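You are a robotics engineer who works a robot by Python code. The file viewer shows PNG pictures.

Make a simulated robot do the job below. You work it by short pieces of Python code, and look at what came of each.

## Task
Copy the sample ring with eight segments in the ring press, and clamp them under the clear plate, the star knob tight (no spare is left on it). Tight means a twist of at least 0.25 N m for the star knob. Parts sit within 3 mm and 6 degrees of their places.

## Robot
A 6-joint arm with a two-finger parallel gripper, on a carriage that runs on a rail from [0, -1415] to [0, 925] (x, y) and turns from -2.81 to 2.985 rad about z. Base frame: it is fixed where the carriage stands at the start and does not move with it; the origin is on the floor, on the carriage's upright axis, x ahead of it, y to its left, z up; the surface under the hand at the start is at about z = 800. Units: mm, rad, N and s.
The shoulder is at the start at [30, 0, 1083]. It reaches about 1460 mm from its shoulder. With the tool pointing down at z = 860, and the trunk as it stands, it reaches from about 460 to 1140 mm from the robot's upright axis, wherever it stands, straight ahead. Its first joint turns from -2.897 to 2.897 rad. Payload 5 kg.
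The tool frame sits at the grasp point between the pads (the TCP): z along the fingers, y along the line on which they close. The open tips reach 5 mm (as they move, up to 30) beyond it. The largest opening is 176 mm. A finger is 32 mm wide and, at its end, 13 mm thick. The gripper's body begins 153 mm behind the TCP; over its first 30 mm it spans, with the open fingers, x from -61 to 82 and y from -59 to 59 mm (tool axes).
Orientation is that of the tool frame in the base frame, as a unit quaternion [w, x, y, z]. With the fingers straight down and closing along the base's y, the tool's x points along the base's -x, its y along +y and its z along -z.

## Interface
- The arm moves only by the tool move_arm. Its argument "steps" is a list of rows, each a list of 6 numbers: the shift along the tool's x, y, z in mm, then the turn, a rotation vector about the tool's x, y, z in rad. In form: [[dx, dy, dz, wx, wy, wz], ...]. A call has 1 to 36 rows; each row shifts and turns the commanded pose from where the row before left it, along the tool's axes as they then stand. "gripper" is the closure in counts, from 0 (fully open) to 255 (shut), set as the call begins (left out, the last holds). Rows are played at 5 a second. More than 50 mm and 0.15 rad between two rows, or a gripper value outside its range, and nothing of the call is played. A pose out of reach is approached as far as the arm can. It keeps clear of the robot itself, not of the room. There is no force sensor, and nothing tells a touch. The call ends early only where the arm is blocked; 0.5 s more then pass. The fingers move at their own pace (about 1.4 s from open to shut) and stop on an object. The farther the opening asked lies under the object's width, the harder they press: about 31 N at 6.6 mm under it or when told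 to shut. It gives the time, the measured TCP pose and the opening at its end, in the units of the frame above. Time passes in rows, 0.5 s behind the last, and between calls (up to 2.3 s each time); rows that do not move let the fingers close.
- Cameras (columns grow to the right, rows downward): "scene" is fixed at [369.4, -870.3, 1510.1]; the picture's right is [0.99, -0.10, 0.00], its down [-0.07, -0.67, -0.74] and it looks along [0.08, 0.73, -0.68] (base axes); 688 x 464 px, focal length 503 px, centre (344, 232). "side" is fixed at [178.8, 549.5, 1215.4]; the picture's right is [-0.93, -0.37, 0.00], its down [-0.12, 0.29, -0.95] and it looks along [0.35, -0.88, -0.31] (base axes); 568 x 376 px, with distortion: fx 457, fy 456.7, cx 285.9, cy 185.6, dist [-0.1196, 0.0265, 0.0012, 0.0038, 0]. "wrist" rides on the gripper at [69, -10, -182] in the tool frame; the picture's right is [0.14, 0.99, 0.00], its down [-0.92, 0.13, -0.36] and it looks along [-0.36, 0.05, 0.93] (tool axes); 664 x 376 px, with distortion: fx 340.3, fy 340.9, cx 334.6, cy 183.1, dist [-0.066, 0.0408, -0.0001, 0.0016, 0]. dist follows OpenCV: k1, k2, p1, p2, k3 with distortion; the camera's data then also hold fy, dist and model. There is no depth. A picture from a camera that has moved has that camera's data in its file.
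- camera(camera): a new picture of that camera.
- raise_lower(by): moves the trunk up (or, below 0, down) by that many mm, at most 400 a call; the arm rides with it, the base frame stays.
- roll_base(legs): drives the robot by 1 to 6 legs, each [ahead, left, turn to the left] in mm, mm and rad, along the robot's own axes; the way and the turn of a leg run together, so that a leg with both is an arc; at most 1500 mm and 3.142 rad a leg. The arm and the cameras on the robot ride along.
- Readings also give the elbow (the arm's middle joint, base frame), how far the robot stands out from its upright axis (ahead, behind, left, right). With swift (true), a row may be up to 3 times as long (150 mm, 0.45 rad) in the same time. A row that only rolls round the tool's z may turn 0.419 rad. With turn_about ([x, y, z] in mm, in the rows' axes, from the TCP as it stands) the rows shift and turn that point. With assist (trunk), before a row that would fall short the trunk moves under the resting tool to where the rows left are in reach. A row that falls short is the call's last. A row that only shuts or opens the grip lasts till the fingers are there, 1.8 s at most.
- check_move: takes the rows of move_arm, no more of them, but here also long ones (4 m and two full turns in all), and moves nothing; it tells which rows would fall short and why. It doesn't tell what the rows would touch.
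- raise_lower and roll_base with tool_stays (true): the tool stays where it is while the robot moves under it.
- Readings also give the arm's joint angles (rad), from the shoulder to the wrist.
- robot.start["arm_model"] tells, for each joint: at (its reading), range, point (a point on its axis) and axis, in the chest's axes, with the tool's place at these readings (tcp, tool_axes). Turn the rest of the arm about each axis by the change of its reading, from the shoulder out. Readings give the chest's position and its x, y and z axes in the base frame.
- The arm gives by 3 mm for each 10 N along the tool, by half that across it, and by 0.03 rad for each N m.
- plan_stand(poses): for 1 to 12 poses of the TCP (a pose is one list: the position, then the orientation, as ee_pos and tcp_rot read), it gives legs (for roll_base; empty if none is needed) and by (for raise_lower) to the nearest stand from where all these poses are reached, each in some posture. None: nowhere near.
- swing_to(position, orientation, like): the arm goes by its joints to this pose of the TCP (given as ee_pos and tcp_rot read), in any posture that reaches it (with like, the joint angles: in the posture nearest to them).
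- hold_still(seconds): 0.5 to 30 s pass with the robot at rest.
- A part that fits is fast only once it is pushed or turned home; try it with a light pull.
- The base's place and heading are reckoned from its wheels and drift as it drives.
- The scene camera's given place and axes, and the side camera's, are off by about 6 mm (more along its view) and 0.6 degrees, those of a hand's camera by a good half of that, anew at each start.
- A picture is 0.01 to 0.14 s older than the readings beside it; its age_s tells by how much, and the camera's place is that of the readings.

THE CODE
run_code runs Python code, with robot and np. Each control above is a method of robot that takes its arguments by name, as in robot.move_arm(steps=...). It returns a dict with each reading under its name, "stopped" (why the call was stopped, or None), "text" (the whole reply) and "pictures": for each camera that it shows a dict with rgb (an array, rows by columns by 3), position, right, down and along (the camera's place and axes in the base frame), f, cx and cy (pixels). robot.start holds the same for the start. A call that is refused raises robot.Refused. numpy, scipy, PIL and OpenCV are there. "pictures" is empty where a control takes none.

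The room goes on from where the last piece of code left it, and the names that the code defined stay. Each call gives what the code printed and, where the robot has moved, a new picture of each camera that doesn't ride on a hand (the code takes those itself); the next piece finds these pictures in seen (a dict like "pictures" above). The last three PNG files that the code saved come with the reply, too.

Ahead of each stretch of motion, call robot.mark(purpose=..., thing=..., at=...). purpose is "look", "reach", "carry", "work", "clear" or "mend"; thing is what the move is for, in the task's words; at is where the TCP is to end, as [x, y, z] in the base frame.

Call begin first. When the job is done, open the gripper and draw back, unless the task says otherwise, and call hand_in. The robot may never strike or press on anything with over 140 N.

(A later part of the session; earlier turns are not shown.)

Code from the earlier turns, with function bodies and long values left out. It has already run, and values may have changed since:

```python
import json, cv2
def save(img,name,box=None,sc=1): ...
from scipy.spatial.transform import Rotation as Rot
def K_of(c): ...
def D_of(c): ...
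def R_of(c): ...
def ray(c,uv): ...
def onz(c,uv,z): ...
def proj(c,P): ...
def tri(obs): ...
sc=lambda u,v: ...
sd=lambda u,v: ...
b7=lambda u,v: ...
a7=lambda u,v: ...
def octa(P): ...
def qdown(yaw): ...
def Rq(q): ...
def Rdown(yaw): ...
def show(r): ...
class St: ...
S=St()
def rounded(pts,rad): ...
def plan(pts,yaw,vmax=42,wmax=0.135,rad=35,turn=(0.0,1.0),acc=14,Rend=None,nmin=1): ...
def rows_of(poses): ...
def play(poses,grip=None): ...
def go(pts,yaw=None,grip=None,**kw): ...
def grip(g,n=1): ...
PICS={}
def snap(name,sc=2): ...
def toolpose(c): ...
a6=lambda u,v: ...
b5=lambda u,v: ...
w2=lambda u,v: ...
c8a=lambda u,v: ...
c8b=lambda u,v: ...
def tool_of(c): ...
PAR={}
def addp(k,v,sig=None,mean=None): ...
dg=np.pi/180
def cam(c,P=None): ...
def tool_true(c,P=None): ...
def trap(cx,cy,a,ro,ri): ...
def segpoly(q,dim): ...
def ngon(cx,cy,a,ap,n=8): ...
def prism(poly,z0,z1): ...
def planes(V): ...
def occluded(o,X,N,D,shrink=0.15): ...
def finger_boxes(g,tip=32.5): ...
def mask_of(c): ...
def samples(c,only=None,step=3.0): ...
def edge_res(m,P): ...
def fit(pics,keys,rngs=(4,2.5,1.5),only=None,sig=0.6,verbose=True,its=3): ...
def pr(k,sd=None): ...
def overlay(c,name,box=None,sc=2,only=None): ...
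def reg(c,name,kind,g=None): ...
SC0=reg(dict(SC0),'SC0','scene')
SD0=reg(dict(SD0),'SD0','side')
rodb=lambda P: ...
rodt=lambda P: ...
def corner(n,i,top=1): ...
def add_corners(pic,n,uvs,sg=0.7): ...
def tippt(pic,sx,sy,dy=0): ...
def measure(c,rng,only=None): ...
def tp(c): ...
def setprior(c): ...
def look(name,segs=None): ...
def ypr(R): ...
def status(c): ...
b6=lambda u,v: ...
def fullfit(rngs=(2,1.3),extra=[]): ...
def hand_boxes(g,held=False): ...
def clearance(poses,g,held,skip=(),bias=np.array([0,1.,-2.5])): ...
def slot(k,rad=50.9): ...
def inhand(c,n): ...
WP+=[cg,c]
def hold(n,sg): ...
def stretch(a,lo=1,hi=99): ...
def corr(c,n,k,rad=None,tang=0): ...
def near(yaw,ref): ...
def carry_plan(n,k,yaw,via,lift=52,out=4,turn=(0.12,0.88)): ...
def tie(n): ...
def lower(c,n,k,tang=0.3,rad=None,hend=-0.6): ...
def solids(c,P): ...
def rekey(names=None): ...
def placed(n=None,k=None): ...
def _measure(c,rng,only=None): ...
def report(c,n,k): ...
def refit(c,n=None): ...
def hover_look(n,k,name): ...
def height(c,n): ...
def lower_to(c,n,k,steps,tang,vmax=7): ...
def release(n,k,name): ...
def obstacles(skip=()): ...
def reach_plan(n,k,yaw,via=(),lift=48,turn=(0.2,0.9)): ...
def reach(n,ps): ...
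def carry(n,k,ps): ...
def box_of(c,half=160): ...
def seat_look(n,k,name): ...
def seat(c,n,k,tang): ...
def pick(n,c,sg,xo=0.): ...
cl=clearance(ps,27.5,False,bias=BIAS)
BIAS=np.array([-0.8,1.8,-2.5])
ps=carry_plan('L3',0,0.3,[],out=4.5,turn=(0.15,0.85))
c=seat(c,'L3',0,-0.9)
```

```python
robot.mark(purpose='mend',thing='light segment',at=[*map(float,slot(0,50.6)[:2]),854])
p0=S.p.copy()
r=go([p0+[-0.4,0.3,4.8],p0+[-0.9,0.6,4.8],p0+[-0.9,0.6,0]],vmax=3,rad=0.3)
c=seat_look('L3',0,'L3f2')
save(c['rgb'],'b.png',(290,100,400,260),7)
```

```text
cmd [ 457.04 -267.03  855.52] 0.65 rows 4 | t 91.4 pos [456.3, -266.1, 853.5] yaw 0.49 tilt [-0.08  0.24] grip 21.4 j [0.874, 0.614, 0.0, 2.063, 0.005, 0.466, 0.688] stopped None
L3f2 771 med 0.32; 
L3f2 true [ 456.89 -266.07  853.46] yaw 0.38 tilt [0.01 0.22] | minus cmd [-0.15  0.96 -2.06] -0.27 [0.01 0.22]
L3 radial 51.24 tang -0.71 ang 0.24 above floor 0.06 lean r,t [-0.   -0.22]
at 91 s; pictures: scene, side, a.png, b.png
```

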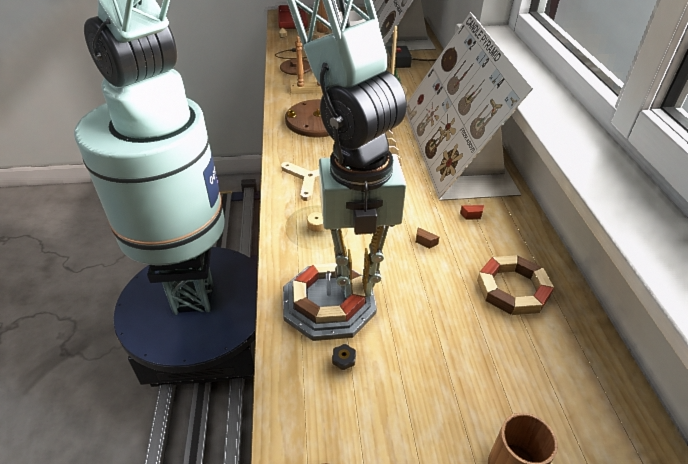

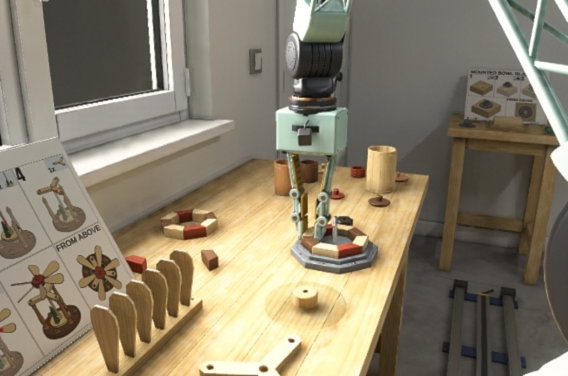

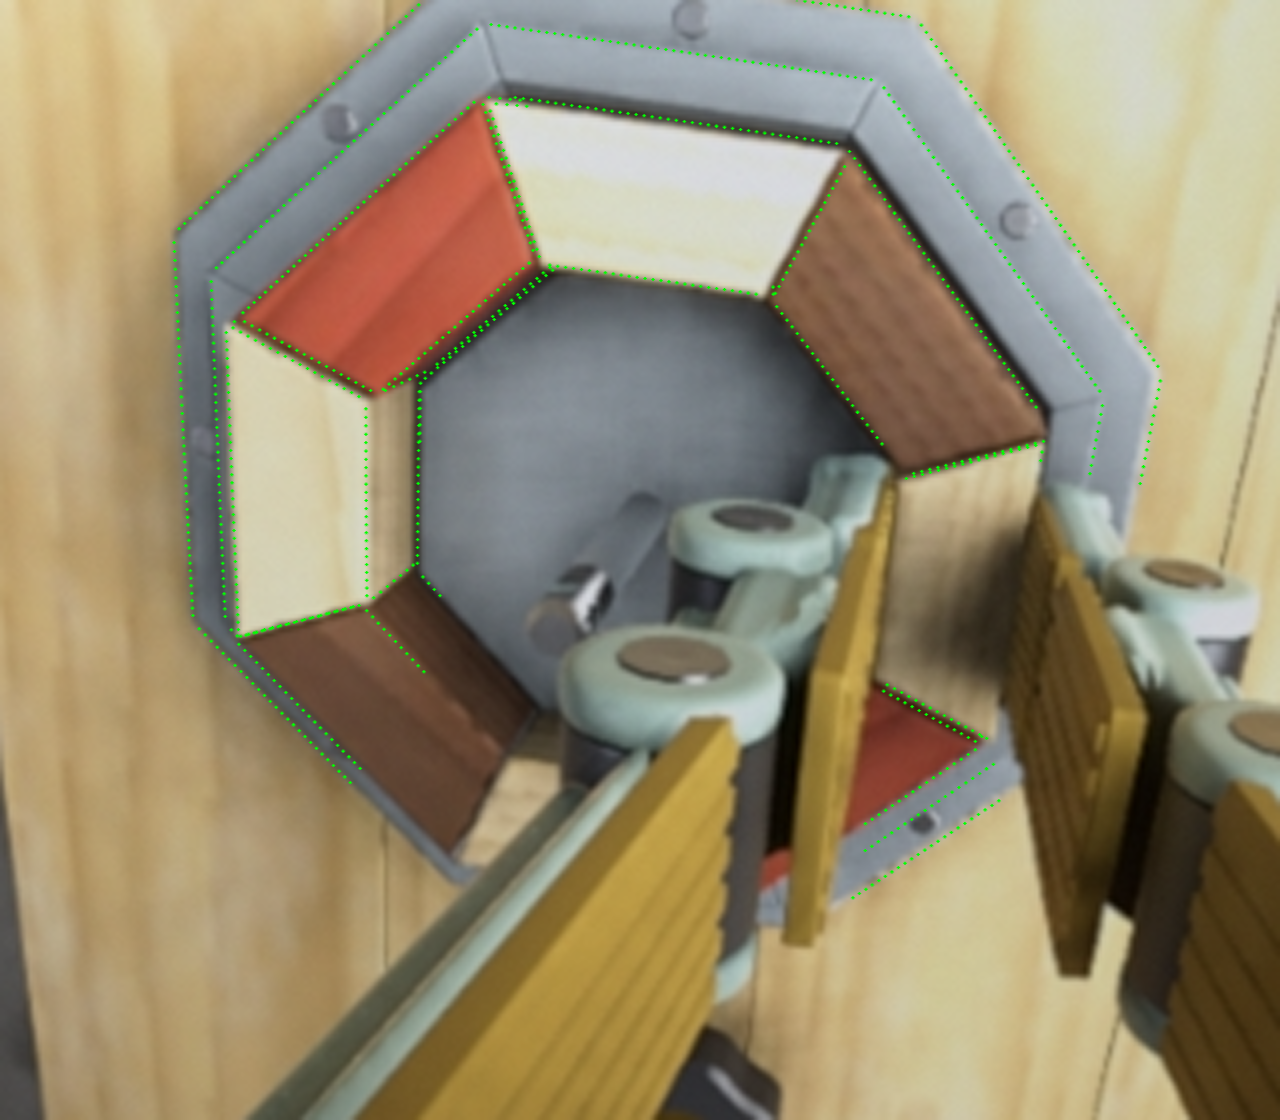

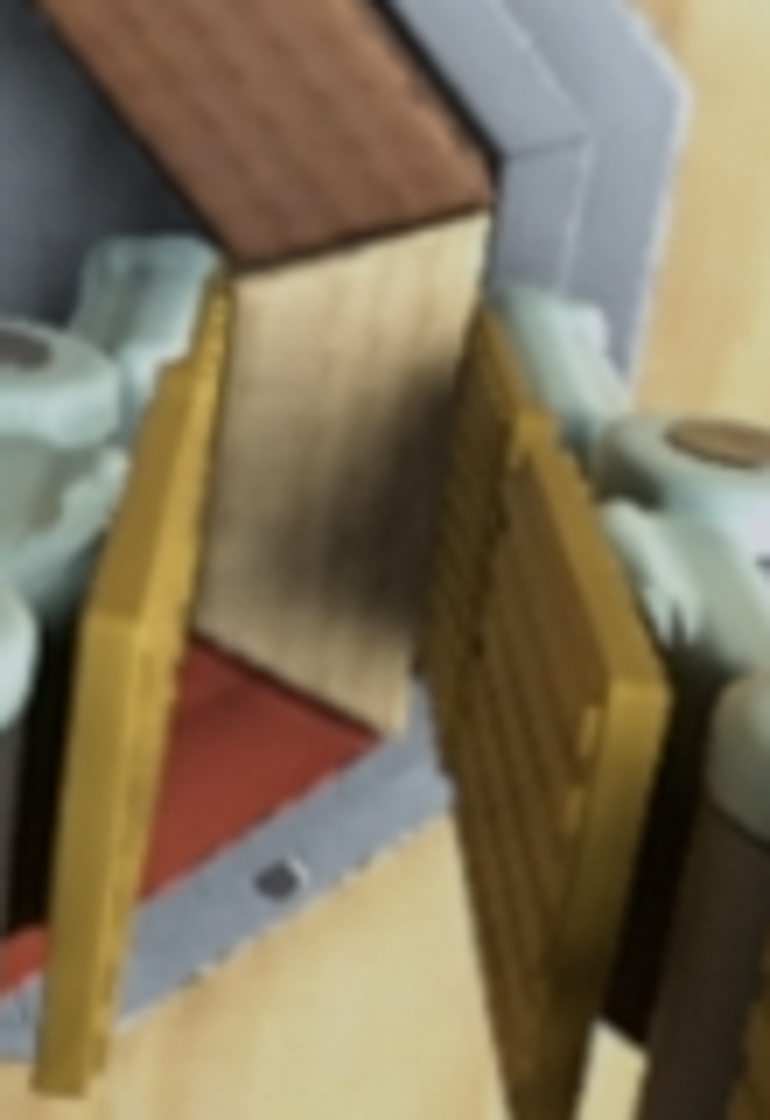

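```python
c=release('L3',0,'L3g')
x=PICS['L1a']; save(x['rgb'],'a.png',(420,40,630,235),6)
ims=[]
for nm in ['B3a','B2b','B2d','L4a']:
    x=PICS[nm]; u=proj(cam(x),[418,-394,812]).astype(int); u=np.clip(u,45,[664-45,376-45])
    ims.append(cv2.resize(x['rgb'][u[1]-45:u[1]+45,u[0]-45:u[0]+45],None,fx=6,fy=6,interpolation=cv2.INTER_CUBIC)); print(nm,u-45)
im=np.vstack([np.hstack(ims[:2]),np.hstack(ims[2:])]); save((255*(im/255.)**0.7),'c.png')
```

```text
cmd [ 457.04 -267.03  855.52] 0.65 rows 1 | t 92.2 pos [456.3, -266.1, 853.8] yaw 0.49 tilt [-0.08  0.24] grip 27.7 j [0.874, 0.614, 0.0, 2.063, 0.005, 0.466, 0.688] stopped None
R3g 673 med 0.34; L1a 281 med 0.25; L1c 261 med 0.25; L1d 605 med 0.31; L1g 635 med 0.29; B3a 721 med 0.27; B3c 724 med 0.22; B3d 671 med 0.37; B3g 680 med 0.34; L2a 437 med 0.38; L2c 543 med 0.35; L2d 527 med 0.33; L2g 644 med 0.30; R2a 287 med 0.21; R2c 219 med 0.26; R2d 600 med 0.19; R2g 687 med 0.21; L3a 528 med 0.21; L3c 415 med 0.20; L3d 825 med 0.34; L3g 808 med 0.29; 
   B2 45 radial 51.63 tang -1.68 ang -0.13
   L4 90 radial 50.52 tang -1.36 ang -0.10
   R3 135 radial 50.67 tang -1.08 ang -0.23
   L1 180 radial 51.02 tang -0.29 ang 0.04
   B3 225 radial 51.38 tang -0.01 ang 0.24
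   L2 270 radial 51.29 tang -1.13 ang 0.03
   R2 315 radial 50.43 tang -1.83 ang -0.43
   L3 0 radial 51.03 tang -0.63 ang 0.29
B3a [435   4]
B2b [ 48 188]
B2d [113 202]
L4a [559   0]
at 92 s; pictures: scene, side, b.png, a.png, c.png
```

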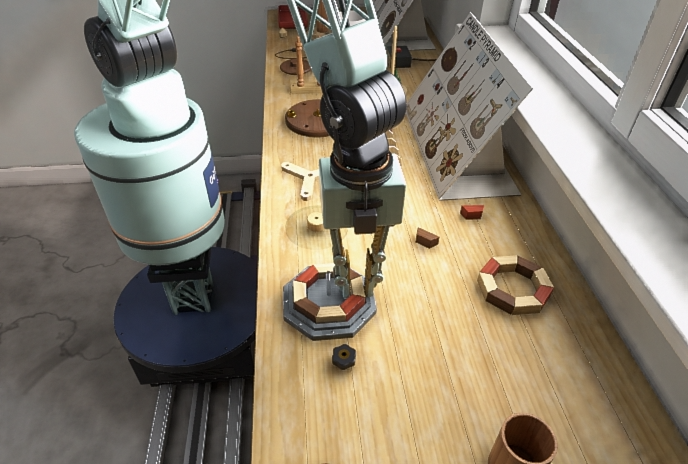

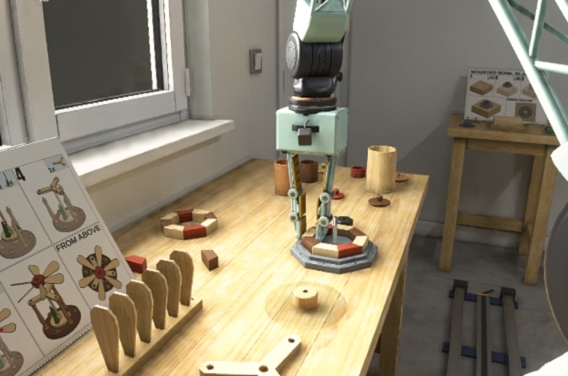

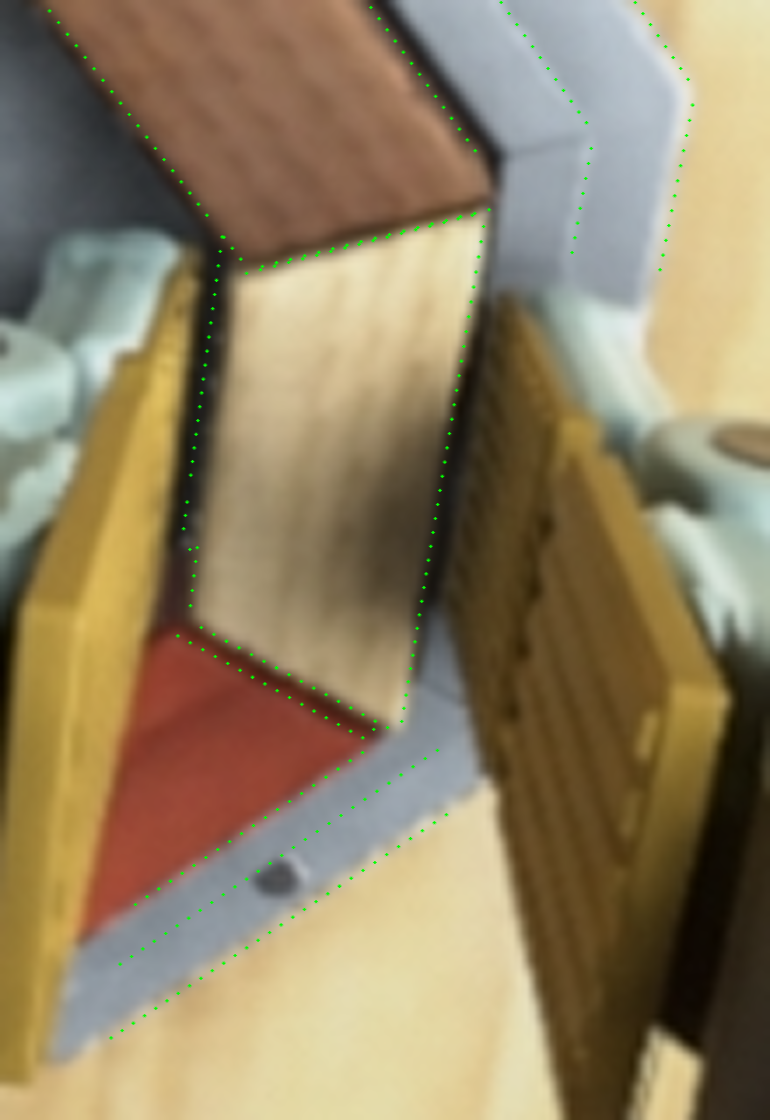

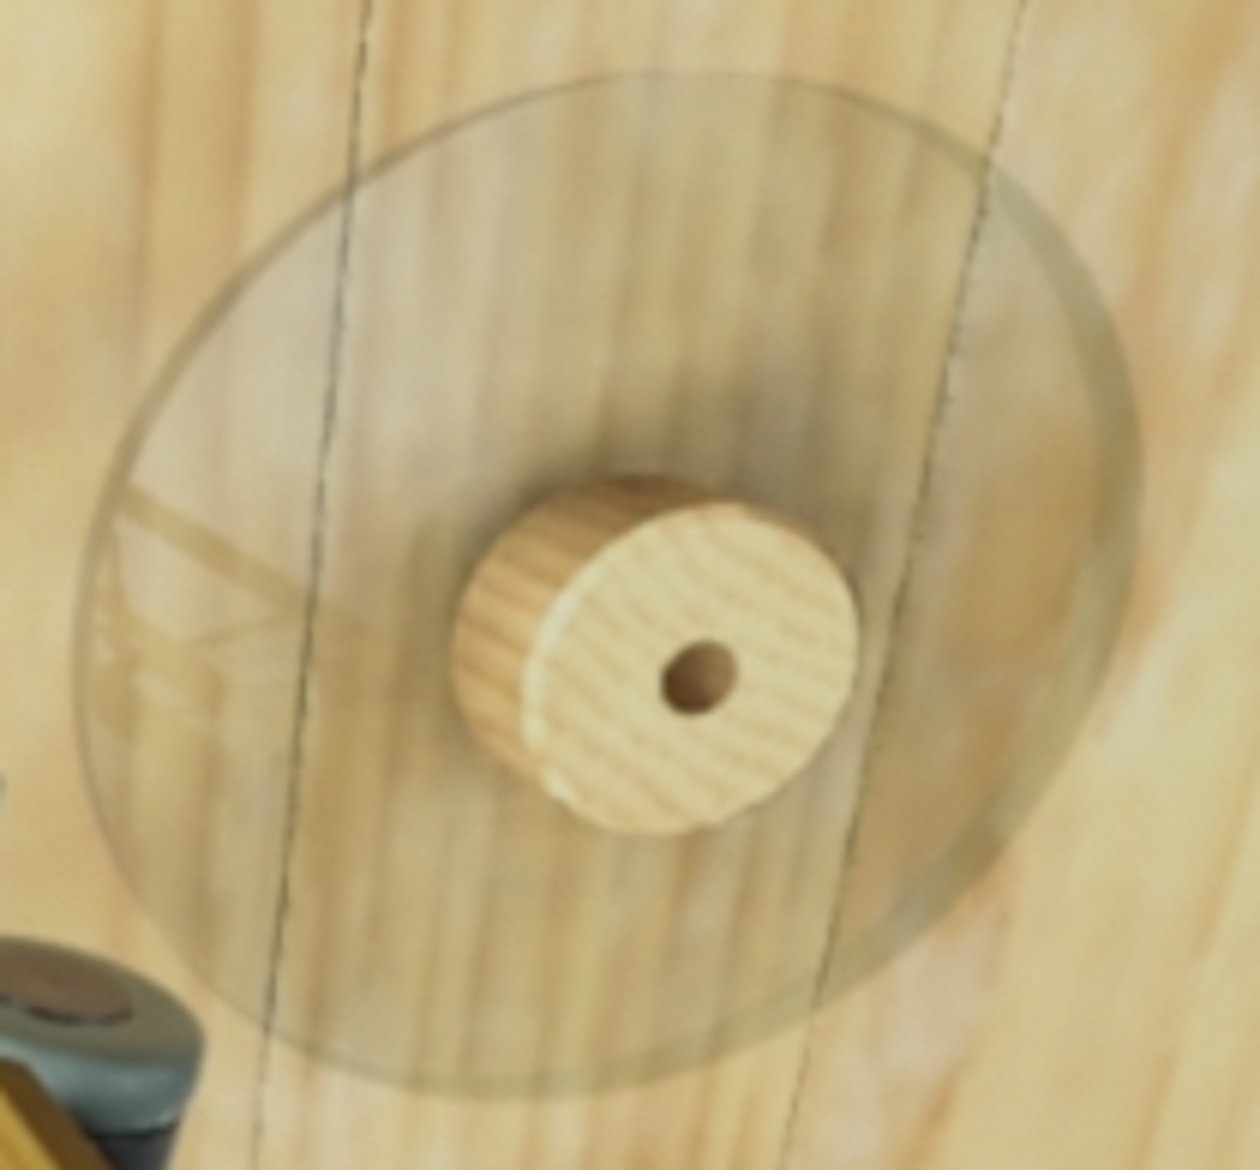

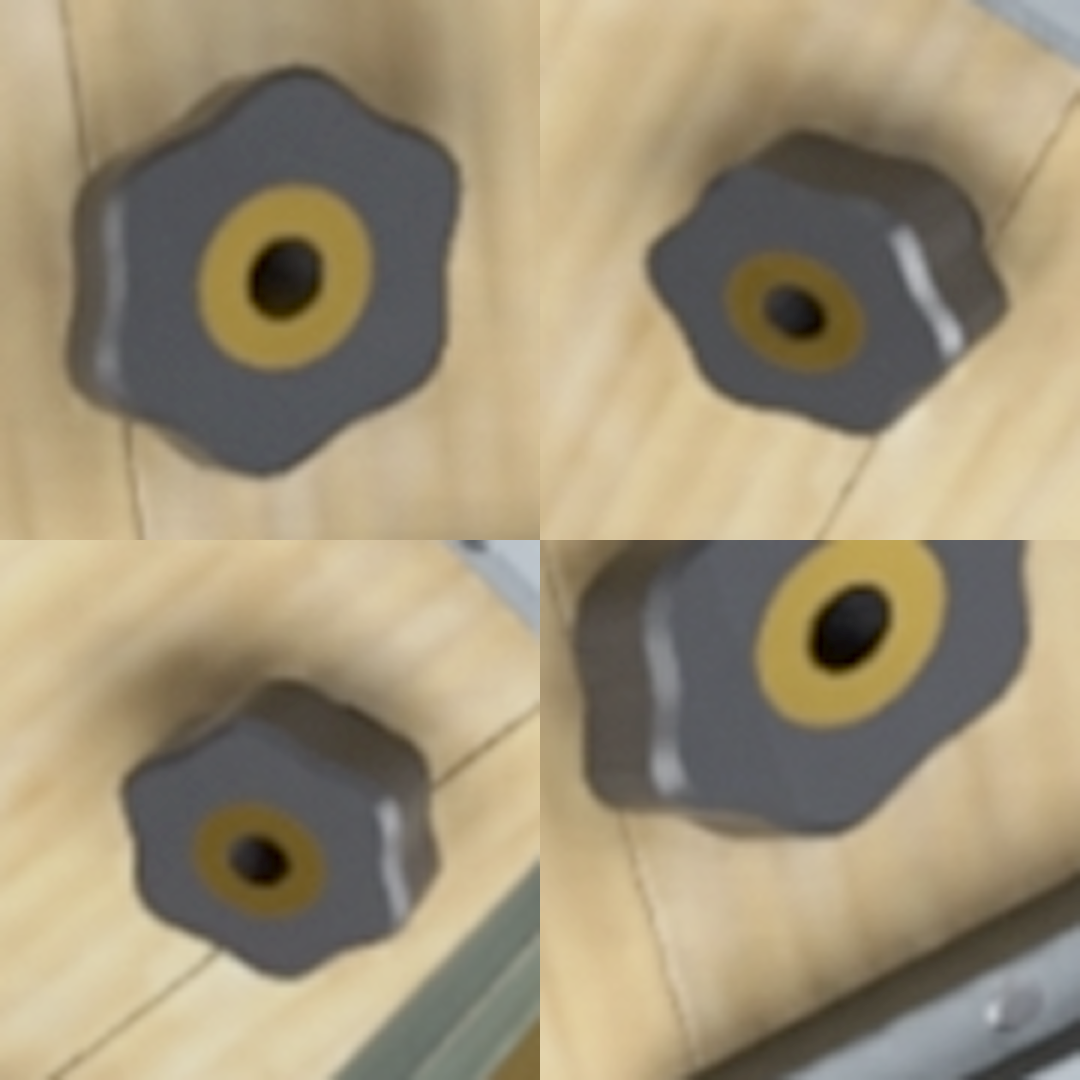

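```python
def circ(r,z,n=36,lob=None):
    t=np.arange(n)*2*np.pi/n; rr=r/np.cos(np.pi/n)**1 if lob is None else r+lob[0]*np.cos(6*(t-lob[1]))
    return prism(np.c_[rr*np.cos(t),rr*np.sin(t)],z-0.05,z)
def cyl(r,z0,z1,n=36):
    t=np.arange(n)*2*np.pi/n; rr=r/np.cos(np.pi/n); return prism(np.c_[rr*np.cos(t),rr*np.sin(t)],z0,z1)
def frame(c,P,key,wh):
    v=P[key]
    if wh=='hand':
        p,R=tool_true(c,P); return p+R@v[:3],R@Rot.from_rotvec(v[3:]).as_matrix()@np.diag([1,-1,-1.])
    return v[:3],Rot.from_rotvec(v[3:]).as_matrix()
def plate_model(key,wh,disc=True):
    def f(c,P):
        o,Q=frame(c,P,key,wh); d=P['pl']   # origin: middle of the hub's top. r_hub,r_hole,hub height,disc r,disc thickness
        m={'pl_hub':(cyl(d[0],-d[2],0),'cyl'),'pl_hole':(circ(d[1],0.1,20),'top')}
        if disc: m['pl_disc']=(circ(d[3],-d[2]-d[4]/2,72),'top')
        return {k:(V@Q.T+o,kd) for k,(V,kd) in m.items()}
    return f
def knob_model(key,wh,outline=True):
    def f(c,P):
        o,Q=frame(c,P,key,wh); d=P['kn']   # r_brass,r_hole,r0,lobe,edge drop
        m={'kn_brass':(circ(d[0],0,30),'top'),'kn_hole':(circ(d[1],0,18),'top')}
        if outline: m['kn_out']=(circ(d[2],-d[4],72,(d[3],0)),'top')
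        return {k:(V@Q.T+o,kd) for k,(V,kd) in m.items()}
    return f
x=PICS['L1a']
ph,e_=tri([(cam(SC0),sc(226,152)),(cam(SD0),sd(822,605)),(cam(x),np.array([420+699.5/6-.5,40+678.5/6-.5]))]); print(ph,e_)
kh,e_=tri([(cam(PICS['B3a']),np.array([435+286.5/6-.5,4+278.5/6-.5])),(cam(PICS['B2b']),np.array([48+255.5/6-.5,188+312.5/6-.5])),(cam(PICS['B2d']),np.array([113+260.5/6-.5,202+320.5/6-.5])),(cam(PICS['L4a']),np.array([559+310.5/6-.5,89.5/6-.5]))]); print(kh,e_)
k=cam(PICS['B3a'])
for uv in [(298,66),(455,165),(435,380),(262,477),(450,270),(372,118)]:
    d=onz(k,np.array([435+uv[0]/6-.5,4+uv[1]/6-.5]),kh[2]-1)-kh; print(np.hypot(*d[:2]).round(1),np.degrees(np.arctan2(d[1],d[0])).round(1))
k=cam(x)
for uv,z in [((858,650),0),((660,835),0),((530,700),0),((737,672),0),((1140,480),-20),((72,680),-25),((680,68),-25),((510,1100),-20),((455,640),-20)]:
    d=onz(k,np.array([420+uv[0]/6-.5,40+uv[1]/6-.5]),ph[2]+z)-ph; print(uv,np.hypot(*d[:2]).round(1))
```

```text
[395.2  -61.62 823.44] [array([-0.1, -0. ]), array([-0.3,  0. ]), array([ 0.2, -0.4])]
[ 420.16 -394.07  819.66] [array([-0. ,  0.1]), array([-0.1, -0. ]), array([-0. ,  0.1]), array([-0.2,  0. ])]
20.4 -101.3
19.9 -160.9
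20.6 135.8
20.2 76.7
17.8 168.2
17.1 -129.4
(858, 650) 18.3
(660, 835) 19.7
(530, 700) 19.9
(737, 672) 4.3
(1140, 480) 65.2
(72, 680) 66.5
(680, 68) 65.9
(510, 1100) 65.9
(455, 640) 19.8
at 92 s; pictures: none, as the robot has not moved
```

```python
addp('pl',[19.3,4.3,22.,66.,5.5],[1,.5,2,2,1]); addp('plate0',[*ph,0,0,0],[3,3,3,1e-3,1e-3,1e-3])
addp('kn',[9,3.8,19,1.3,1.],[1,.5,1,.5,.5]); addp('knob0',[*kh,0,0,17.5*dg],[3,3,3,1e-3,1e-3,.1])
PL0=plate_model('plate0','table'); KN0=knob_model('knob0','table'); KN0b=knob_model('knob0','table',False)
for x in [SC0,SD0,PICS['L1a'],PICS['L1c']]: x['extra']=[PL0]
sdv=fit([SC0,SD0,PICS['L1a'],PICS['L1c']],['pl','plate0'],rngs=(2,1.5,1.2),only=['pl_']); pr('pl',sdv); pr('plate0',sdv)
KP=[PICS[n] for n in ['B3a','B3c','B2a','B2b','B2c','B2d','L4a']]
for x in KP: x['extra']=[KN0 if x['name'].startswith('B3') else KN0b]
sdv=fit(KP,['kn','knob0'],rngs=(2,1.5,1.2),only=['kn_']); pr('kn',sdv); pr('knob0',sdv)
overlay(PICS['L1a'],'a.png',(420,40,630,235),6,only=['pl_']); overlay(PICS['B3a'],'b.png',(435,4,525,94),10,only=['kn_'])
# knob from the side
x=PICS['R3a']; im=cv2.resize(SD0['rgb'][208:238,325:365],None,fx=24,fy=24,interpolation=cv2.INTER_CUBIC); k=cam(SD0)
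for z in [0,-5,-10,-15,-20,-24]:
    for rr in[-20,-10,10,20]:
        u=(proj(k,kh+[0,0,z]+rr*np.array(k['right']))-[325,208]+.5)*24; cv2.circle(im,(int(u[0]),int(u[1])),3,(0,255,0),-1)
save(im,'c.png')
for nm in ['L4d','R2d','L3d','B3d']:
    pass
print(PAR['zt'],PAR['floor'],PAR['dim'],PAR['pdim'])
```

```text
SC0 139 med 0.33; SD0 127 med 0.46; L1a 126 med 0.47; L1c 115 med 0.40; 
pl [19.64  3.88 18.8  67.35  4.7 ] +-[0.06 0.12 0.25 0.09 0.5 ]
plate0 [395.79 -61.48 822.71   0.01   0.03  -0.  ] +-[0.09 0.08 0.14 0.05 0.05 0.06]
B3a 115 med 0.08; B3c 118 med 0.13; B2a 48 med 0.21; B2b 48 med 0.14; B2c 48 med 0.17; B2d 18 med 0.12; L4a 41 med 0.18; 
kn [ 8.99  4.05 19.42  1.32  1.99] +-[0.04 0.04 0.04 0.05 0.14]
knob0 [ 420.31 -394.14  819.73    0.      0.     18.54] +-[0.05 0.03 0.08 0.06 0.06 0.36]
[795.78] [14.23] [60.23 39.29 23.38] [81.86 71.81 62.07 39.05 13.05 21.25 19.11 79.23  3.66]
at 92 s; pictures: a.png, b.png, c.png
```

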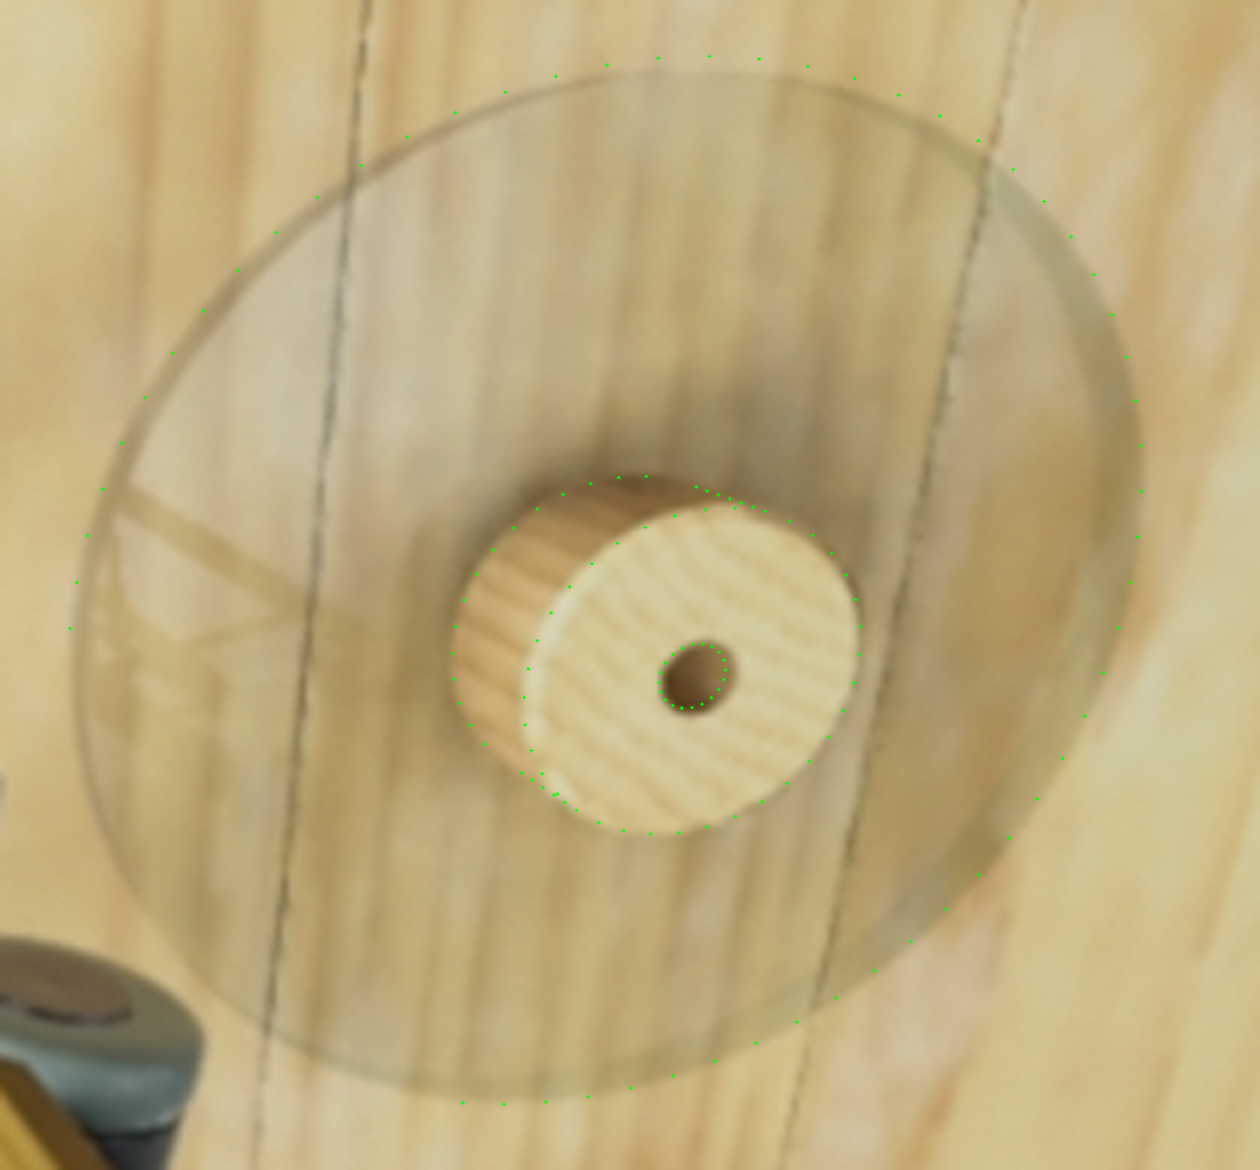

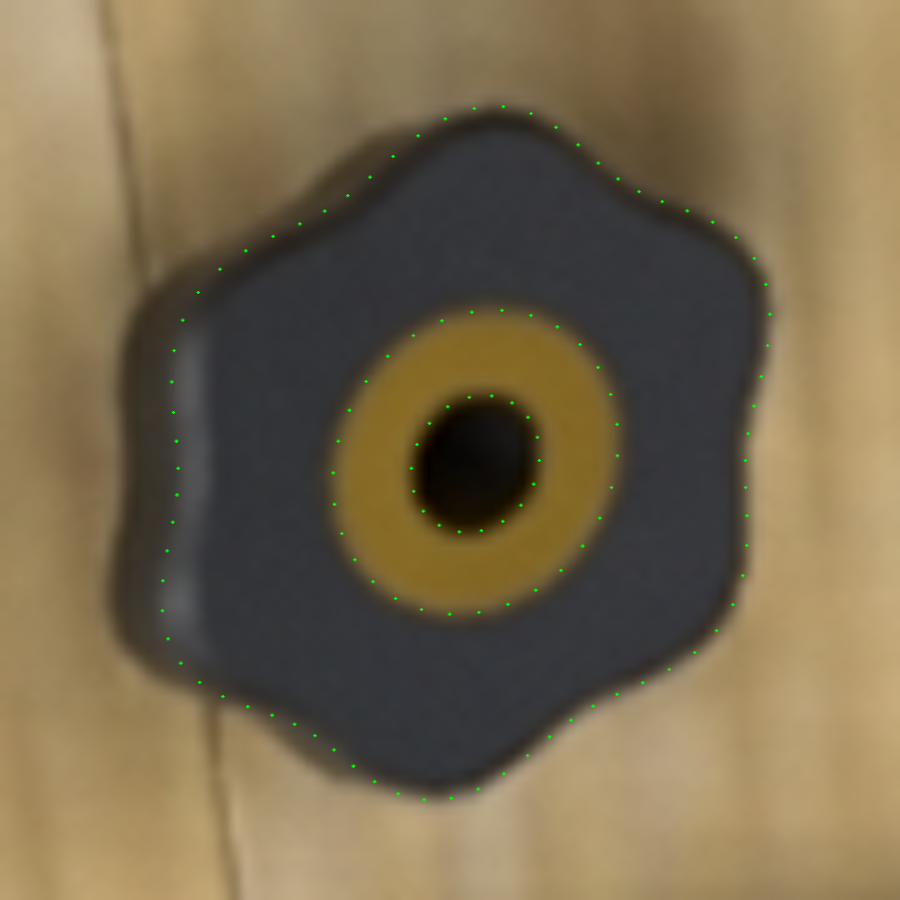

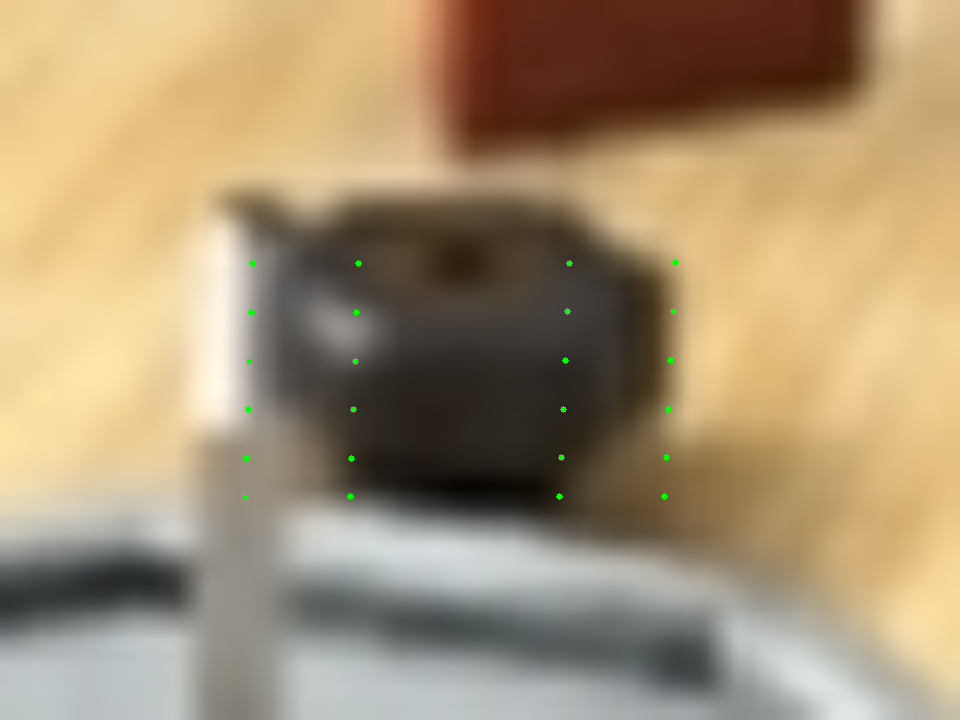

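```python
addp('pl',[19.7,4.3,21.5,66.,6.,1.2],[.5,.3,1.5,2,1,.5])
def plate_model(key,wh,disc=False):
    def f(c,P):
        o,Q=frame(c,P,key,wh); d=P['pl']
        m={'pl_hub':(cyl(d[0],-d[2],-d[5]),'cyl'),'pl_hole':(circ(d[1],0.0,20),'top')}
        return {k:(V@Q.T+o,kd) for k,(V,kd) in m.items()}
    return f
PL0=plate_model('plate0','table')
PP=[SC0,SD0,PICS['L1a'],PICS['L1c']]
for x in PP: x['extra']=[PL0]
PAR['plate0'][:3]=ph
sdv=fit(PP,['pl','plate0'],rngs=(2,1.5,1.2),only=['pl_']); pr('pl',sdv); pr('plate0',sdv)
BIAS=np.array([-0.3,1.6,-1.8]); p0=S.p.copy()
ps=plan([p0+[1.5,0,45],p0+[3,14,66]],5,turn=(0.6,1),rad=15)
print(clearance(ps,27.7,False,bias=BIAS))
robot.mark(purpose='clear',thing='light segment',at=list(map(float,ps[-1][0]+BIAS)))
play(ps)
rekey()
c=look('ring'); fit([c],['e_ring'],rngs=(3,2),verbose=False); WP.append(c); refit(c); placed()
overlay(c,'b.png',(180,20,460,240),5)
hov=np.r_[PAR['plate0'][:2],864]-BIAS
ps=plan([hov+[0,0,45],hov],60,rad=40,turn=(0,.85))
print(clearance(ps,50,False,bias=BIAS),robot.check_move(steps=rows_of(ps))['text'])
```

```text
SC0 66 med 0.31; SD0 68 med 0.34; L1a 72 med 0.17; L1c 77 med 0.21; 
pl [  19.76    4.3    20.26 3781.52  343.77   99.08] +-[  0.06   0.07   0.27 114.59  57.3    9.21]
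plate0 [395.61 -61.56 824.06   0.     0.    -0.  ] +-[0.11 0.08 0.18 0.06 0.06 0.06]
{'rod': 3.2, 'rim': 6.4, 'B2': 3.8, 'L3': 3.0, 'R2': 1.9}
cmd [ 460.04 -253.03  921.52] 5.00 rows 4 | t 93.6 pos [459.5, -251.4, 919.8] yaw 4.78 tilt [0. 0.] grip 27.7 j [0.857, 0.518, 0.0, 2.053, 0.0, 0.572, 0.634] stopped None
ring 795 med 0.25; 
   B2 45 radial 51.74 tang -1.65 ang -0.11
   L4 90 radial 50.62 tang -1.27 ang -0.11
   R3 135 radial 50.48 tang -0.31 ang -0.30
   L1 180 radial 51.46 tang -0.63 ang 0.05
   B3 225 radial 51.22 tang 0.09 ang 0.13
   L2 270 radial 51.29 tang -1.13 ang 0.03
   R2 315 radial 50.27 tang -1.66 ang -0.35
   L3 0 radial 50.92 tang -0.35 ang 0.26
{'hub': 10.2} every row is in reach
at 94 s; pictures: scene, side, b.png
```

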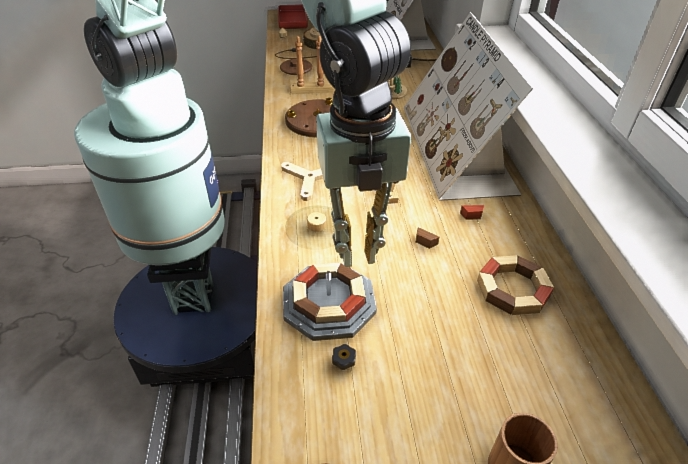

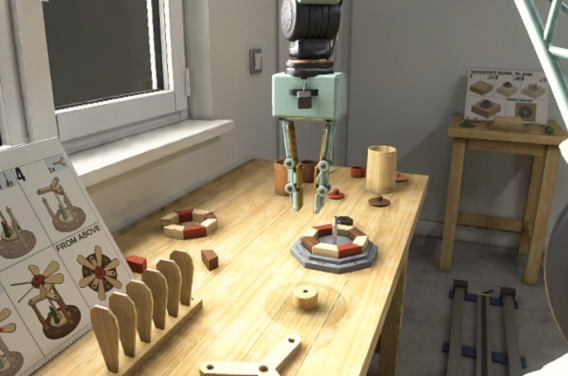

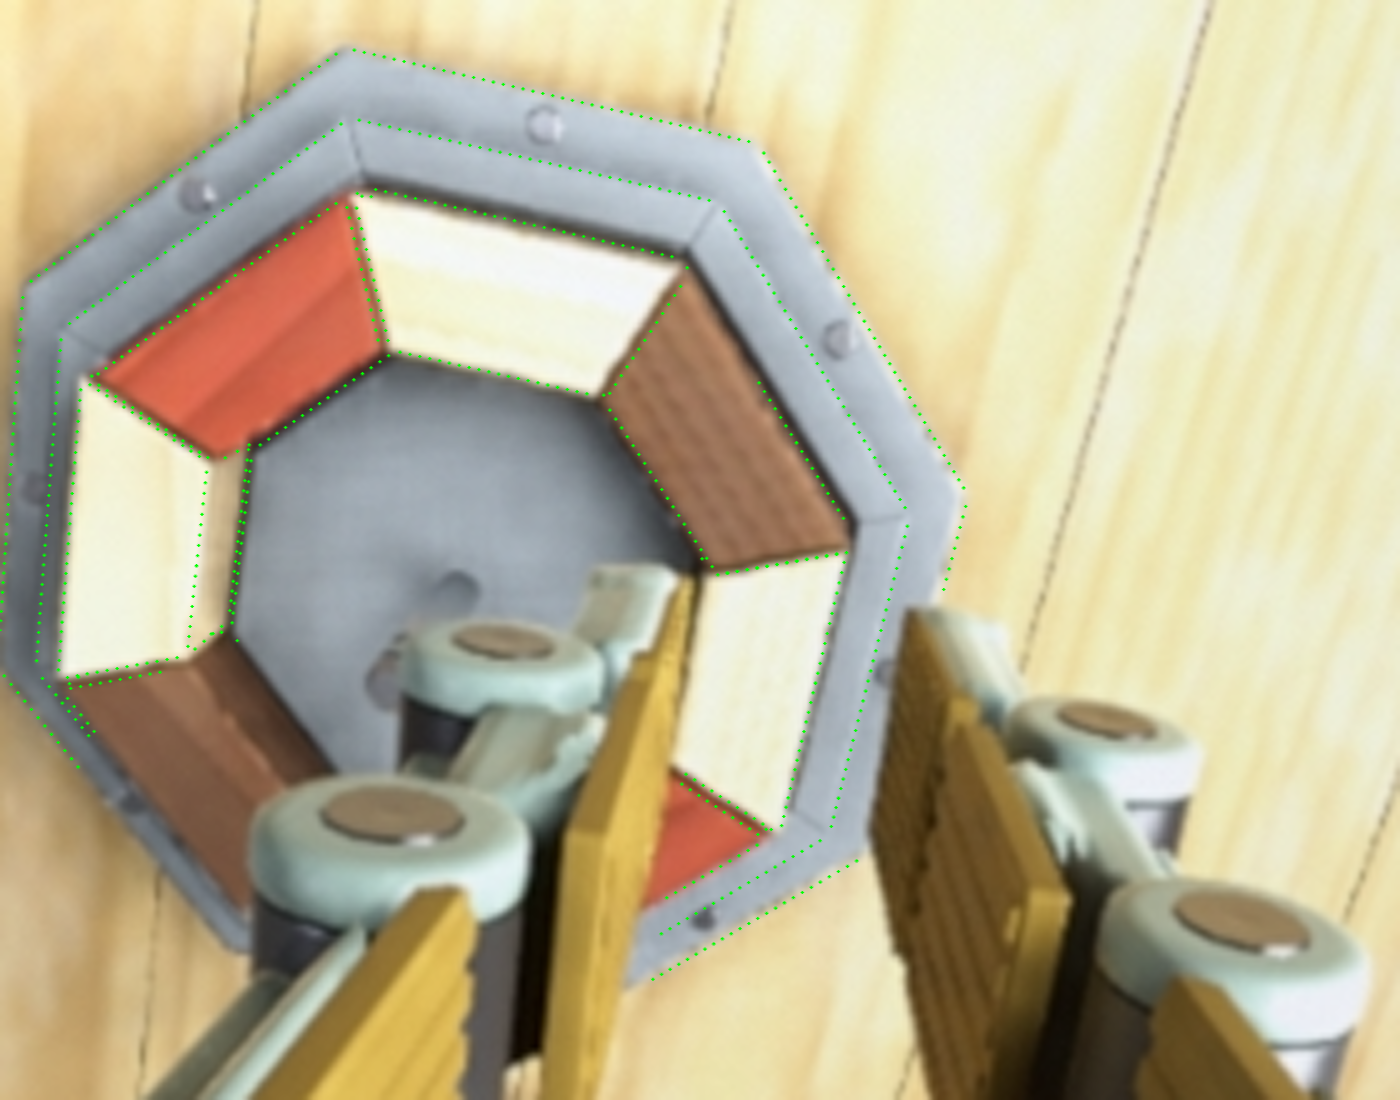

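```python
robot.mark(purpose='reach',thing='clear plate',at=[*map(float,PAR['plate0'][:2]),839])
play(ps,184)
c=look('Pa'); c['extra']=[PL0]; WP.append(c)
fit([c],['e_Pa'],rngs=(3,2),verbose=False)
sdv=fit(PP+[c],['pl','plate0','e_Pa'],rngs=(2,1.5,1.2)); print(PAR['pl']); pr('plate0',sdv); status(c)
overlay(c,'a.png')
sd2=reg(dict(robot.camera(camera='side')['pictures']['side']),'SD2','side'); sc2=reg(dict(robot.camera(camera='scene')['pictures']['scene']),'SC2','scene')
overlay(sd2,'b.png',(280,205,390,280),12); overlay(sc2,'c.png',(275,250,385,345),11);
```

```text
cmd [395.91 -63.16 865.8 ] 60.00 rows 11 | t 96.2 pos [396.0, -61.7, 863.9] yaw 59.87 tilt [-0.13  0.39] grip 48.5 j [0.693, 0.459, 0.0, 2.457, 0.014, 0.23, -0.176] stopped None
SC0 810 med 0.20; SD0 553 med 0.20; L1a 352 med 0.22; L1c 337 med 0.23; Pa 398 med 0.27; 
[19.82  4.29 20.15 66.    6.    1.66]
plate0 [395.59 -61.58 824.05  -0.    -0.    -0.  ] +-[0.09 0.07 0.16 0.06 0.06 0.06]
Pa true [397.03 -62.03 863.45] yaw 59.72 tilt [-0.02  0.38] | minus cmd [ 1.12  1.12 -2.35] -0.28 [-0.02  0.38]
at 96 s; pictures: scene, side, a.png, b.png, c.png
```

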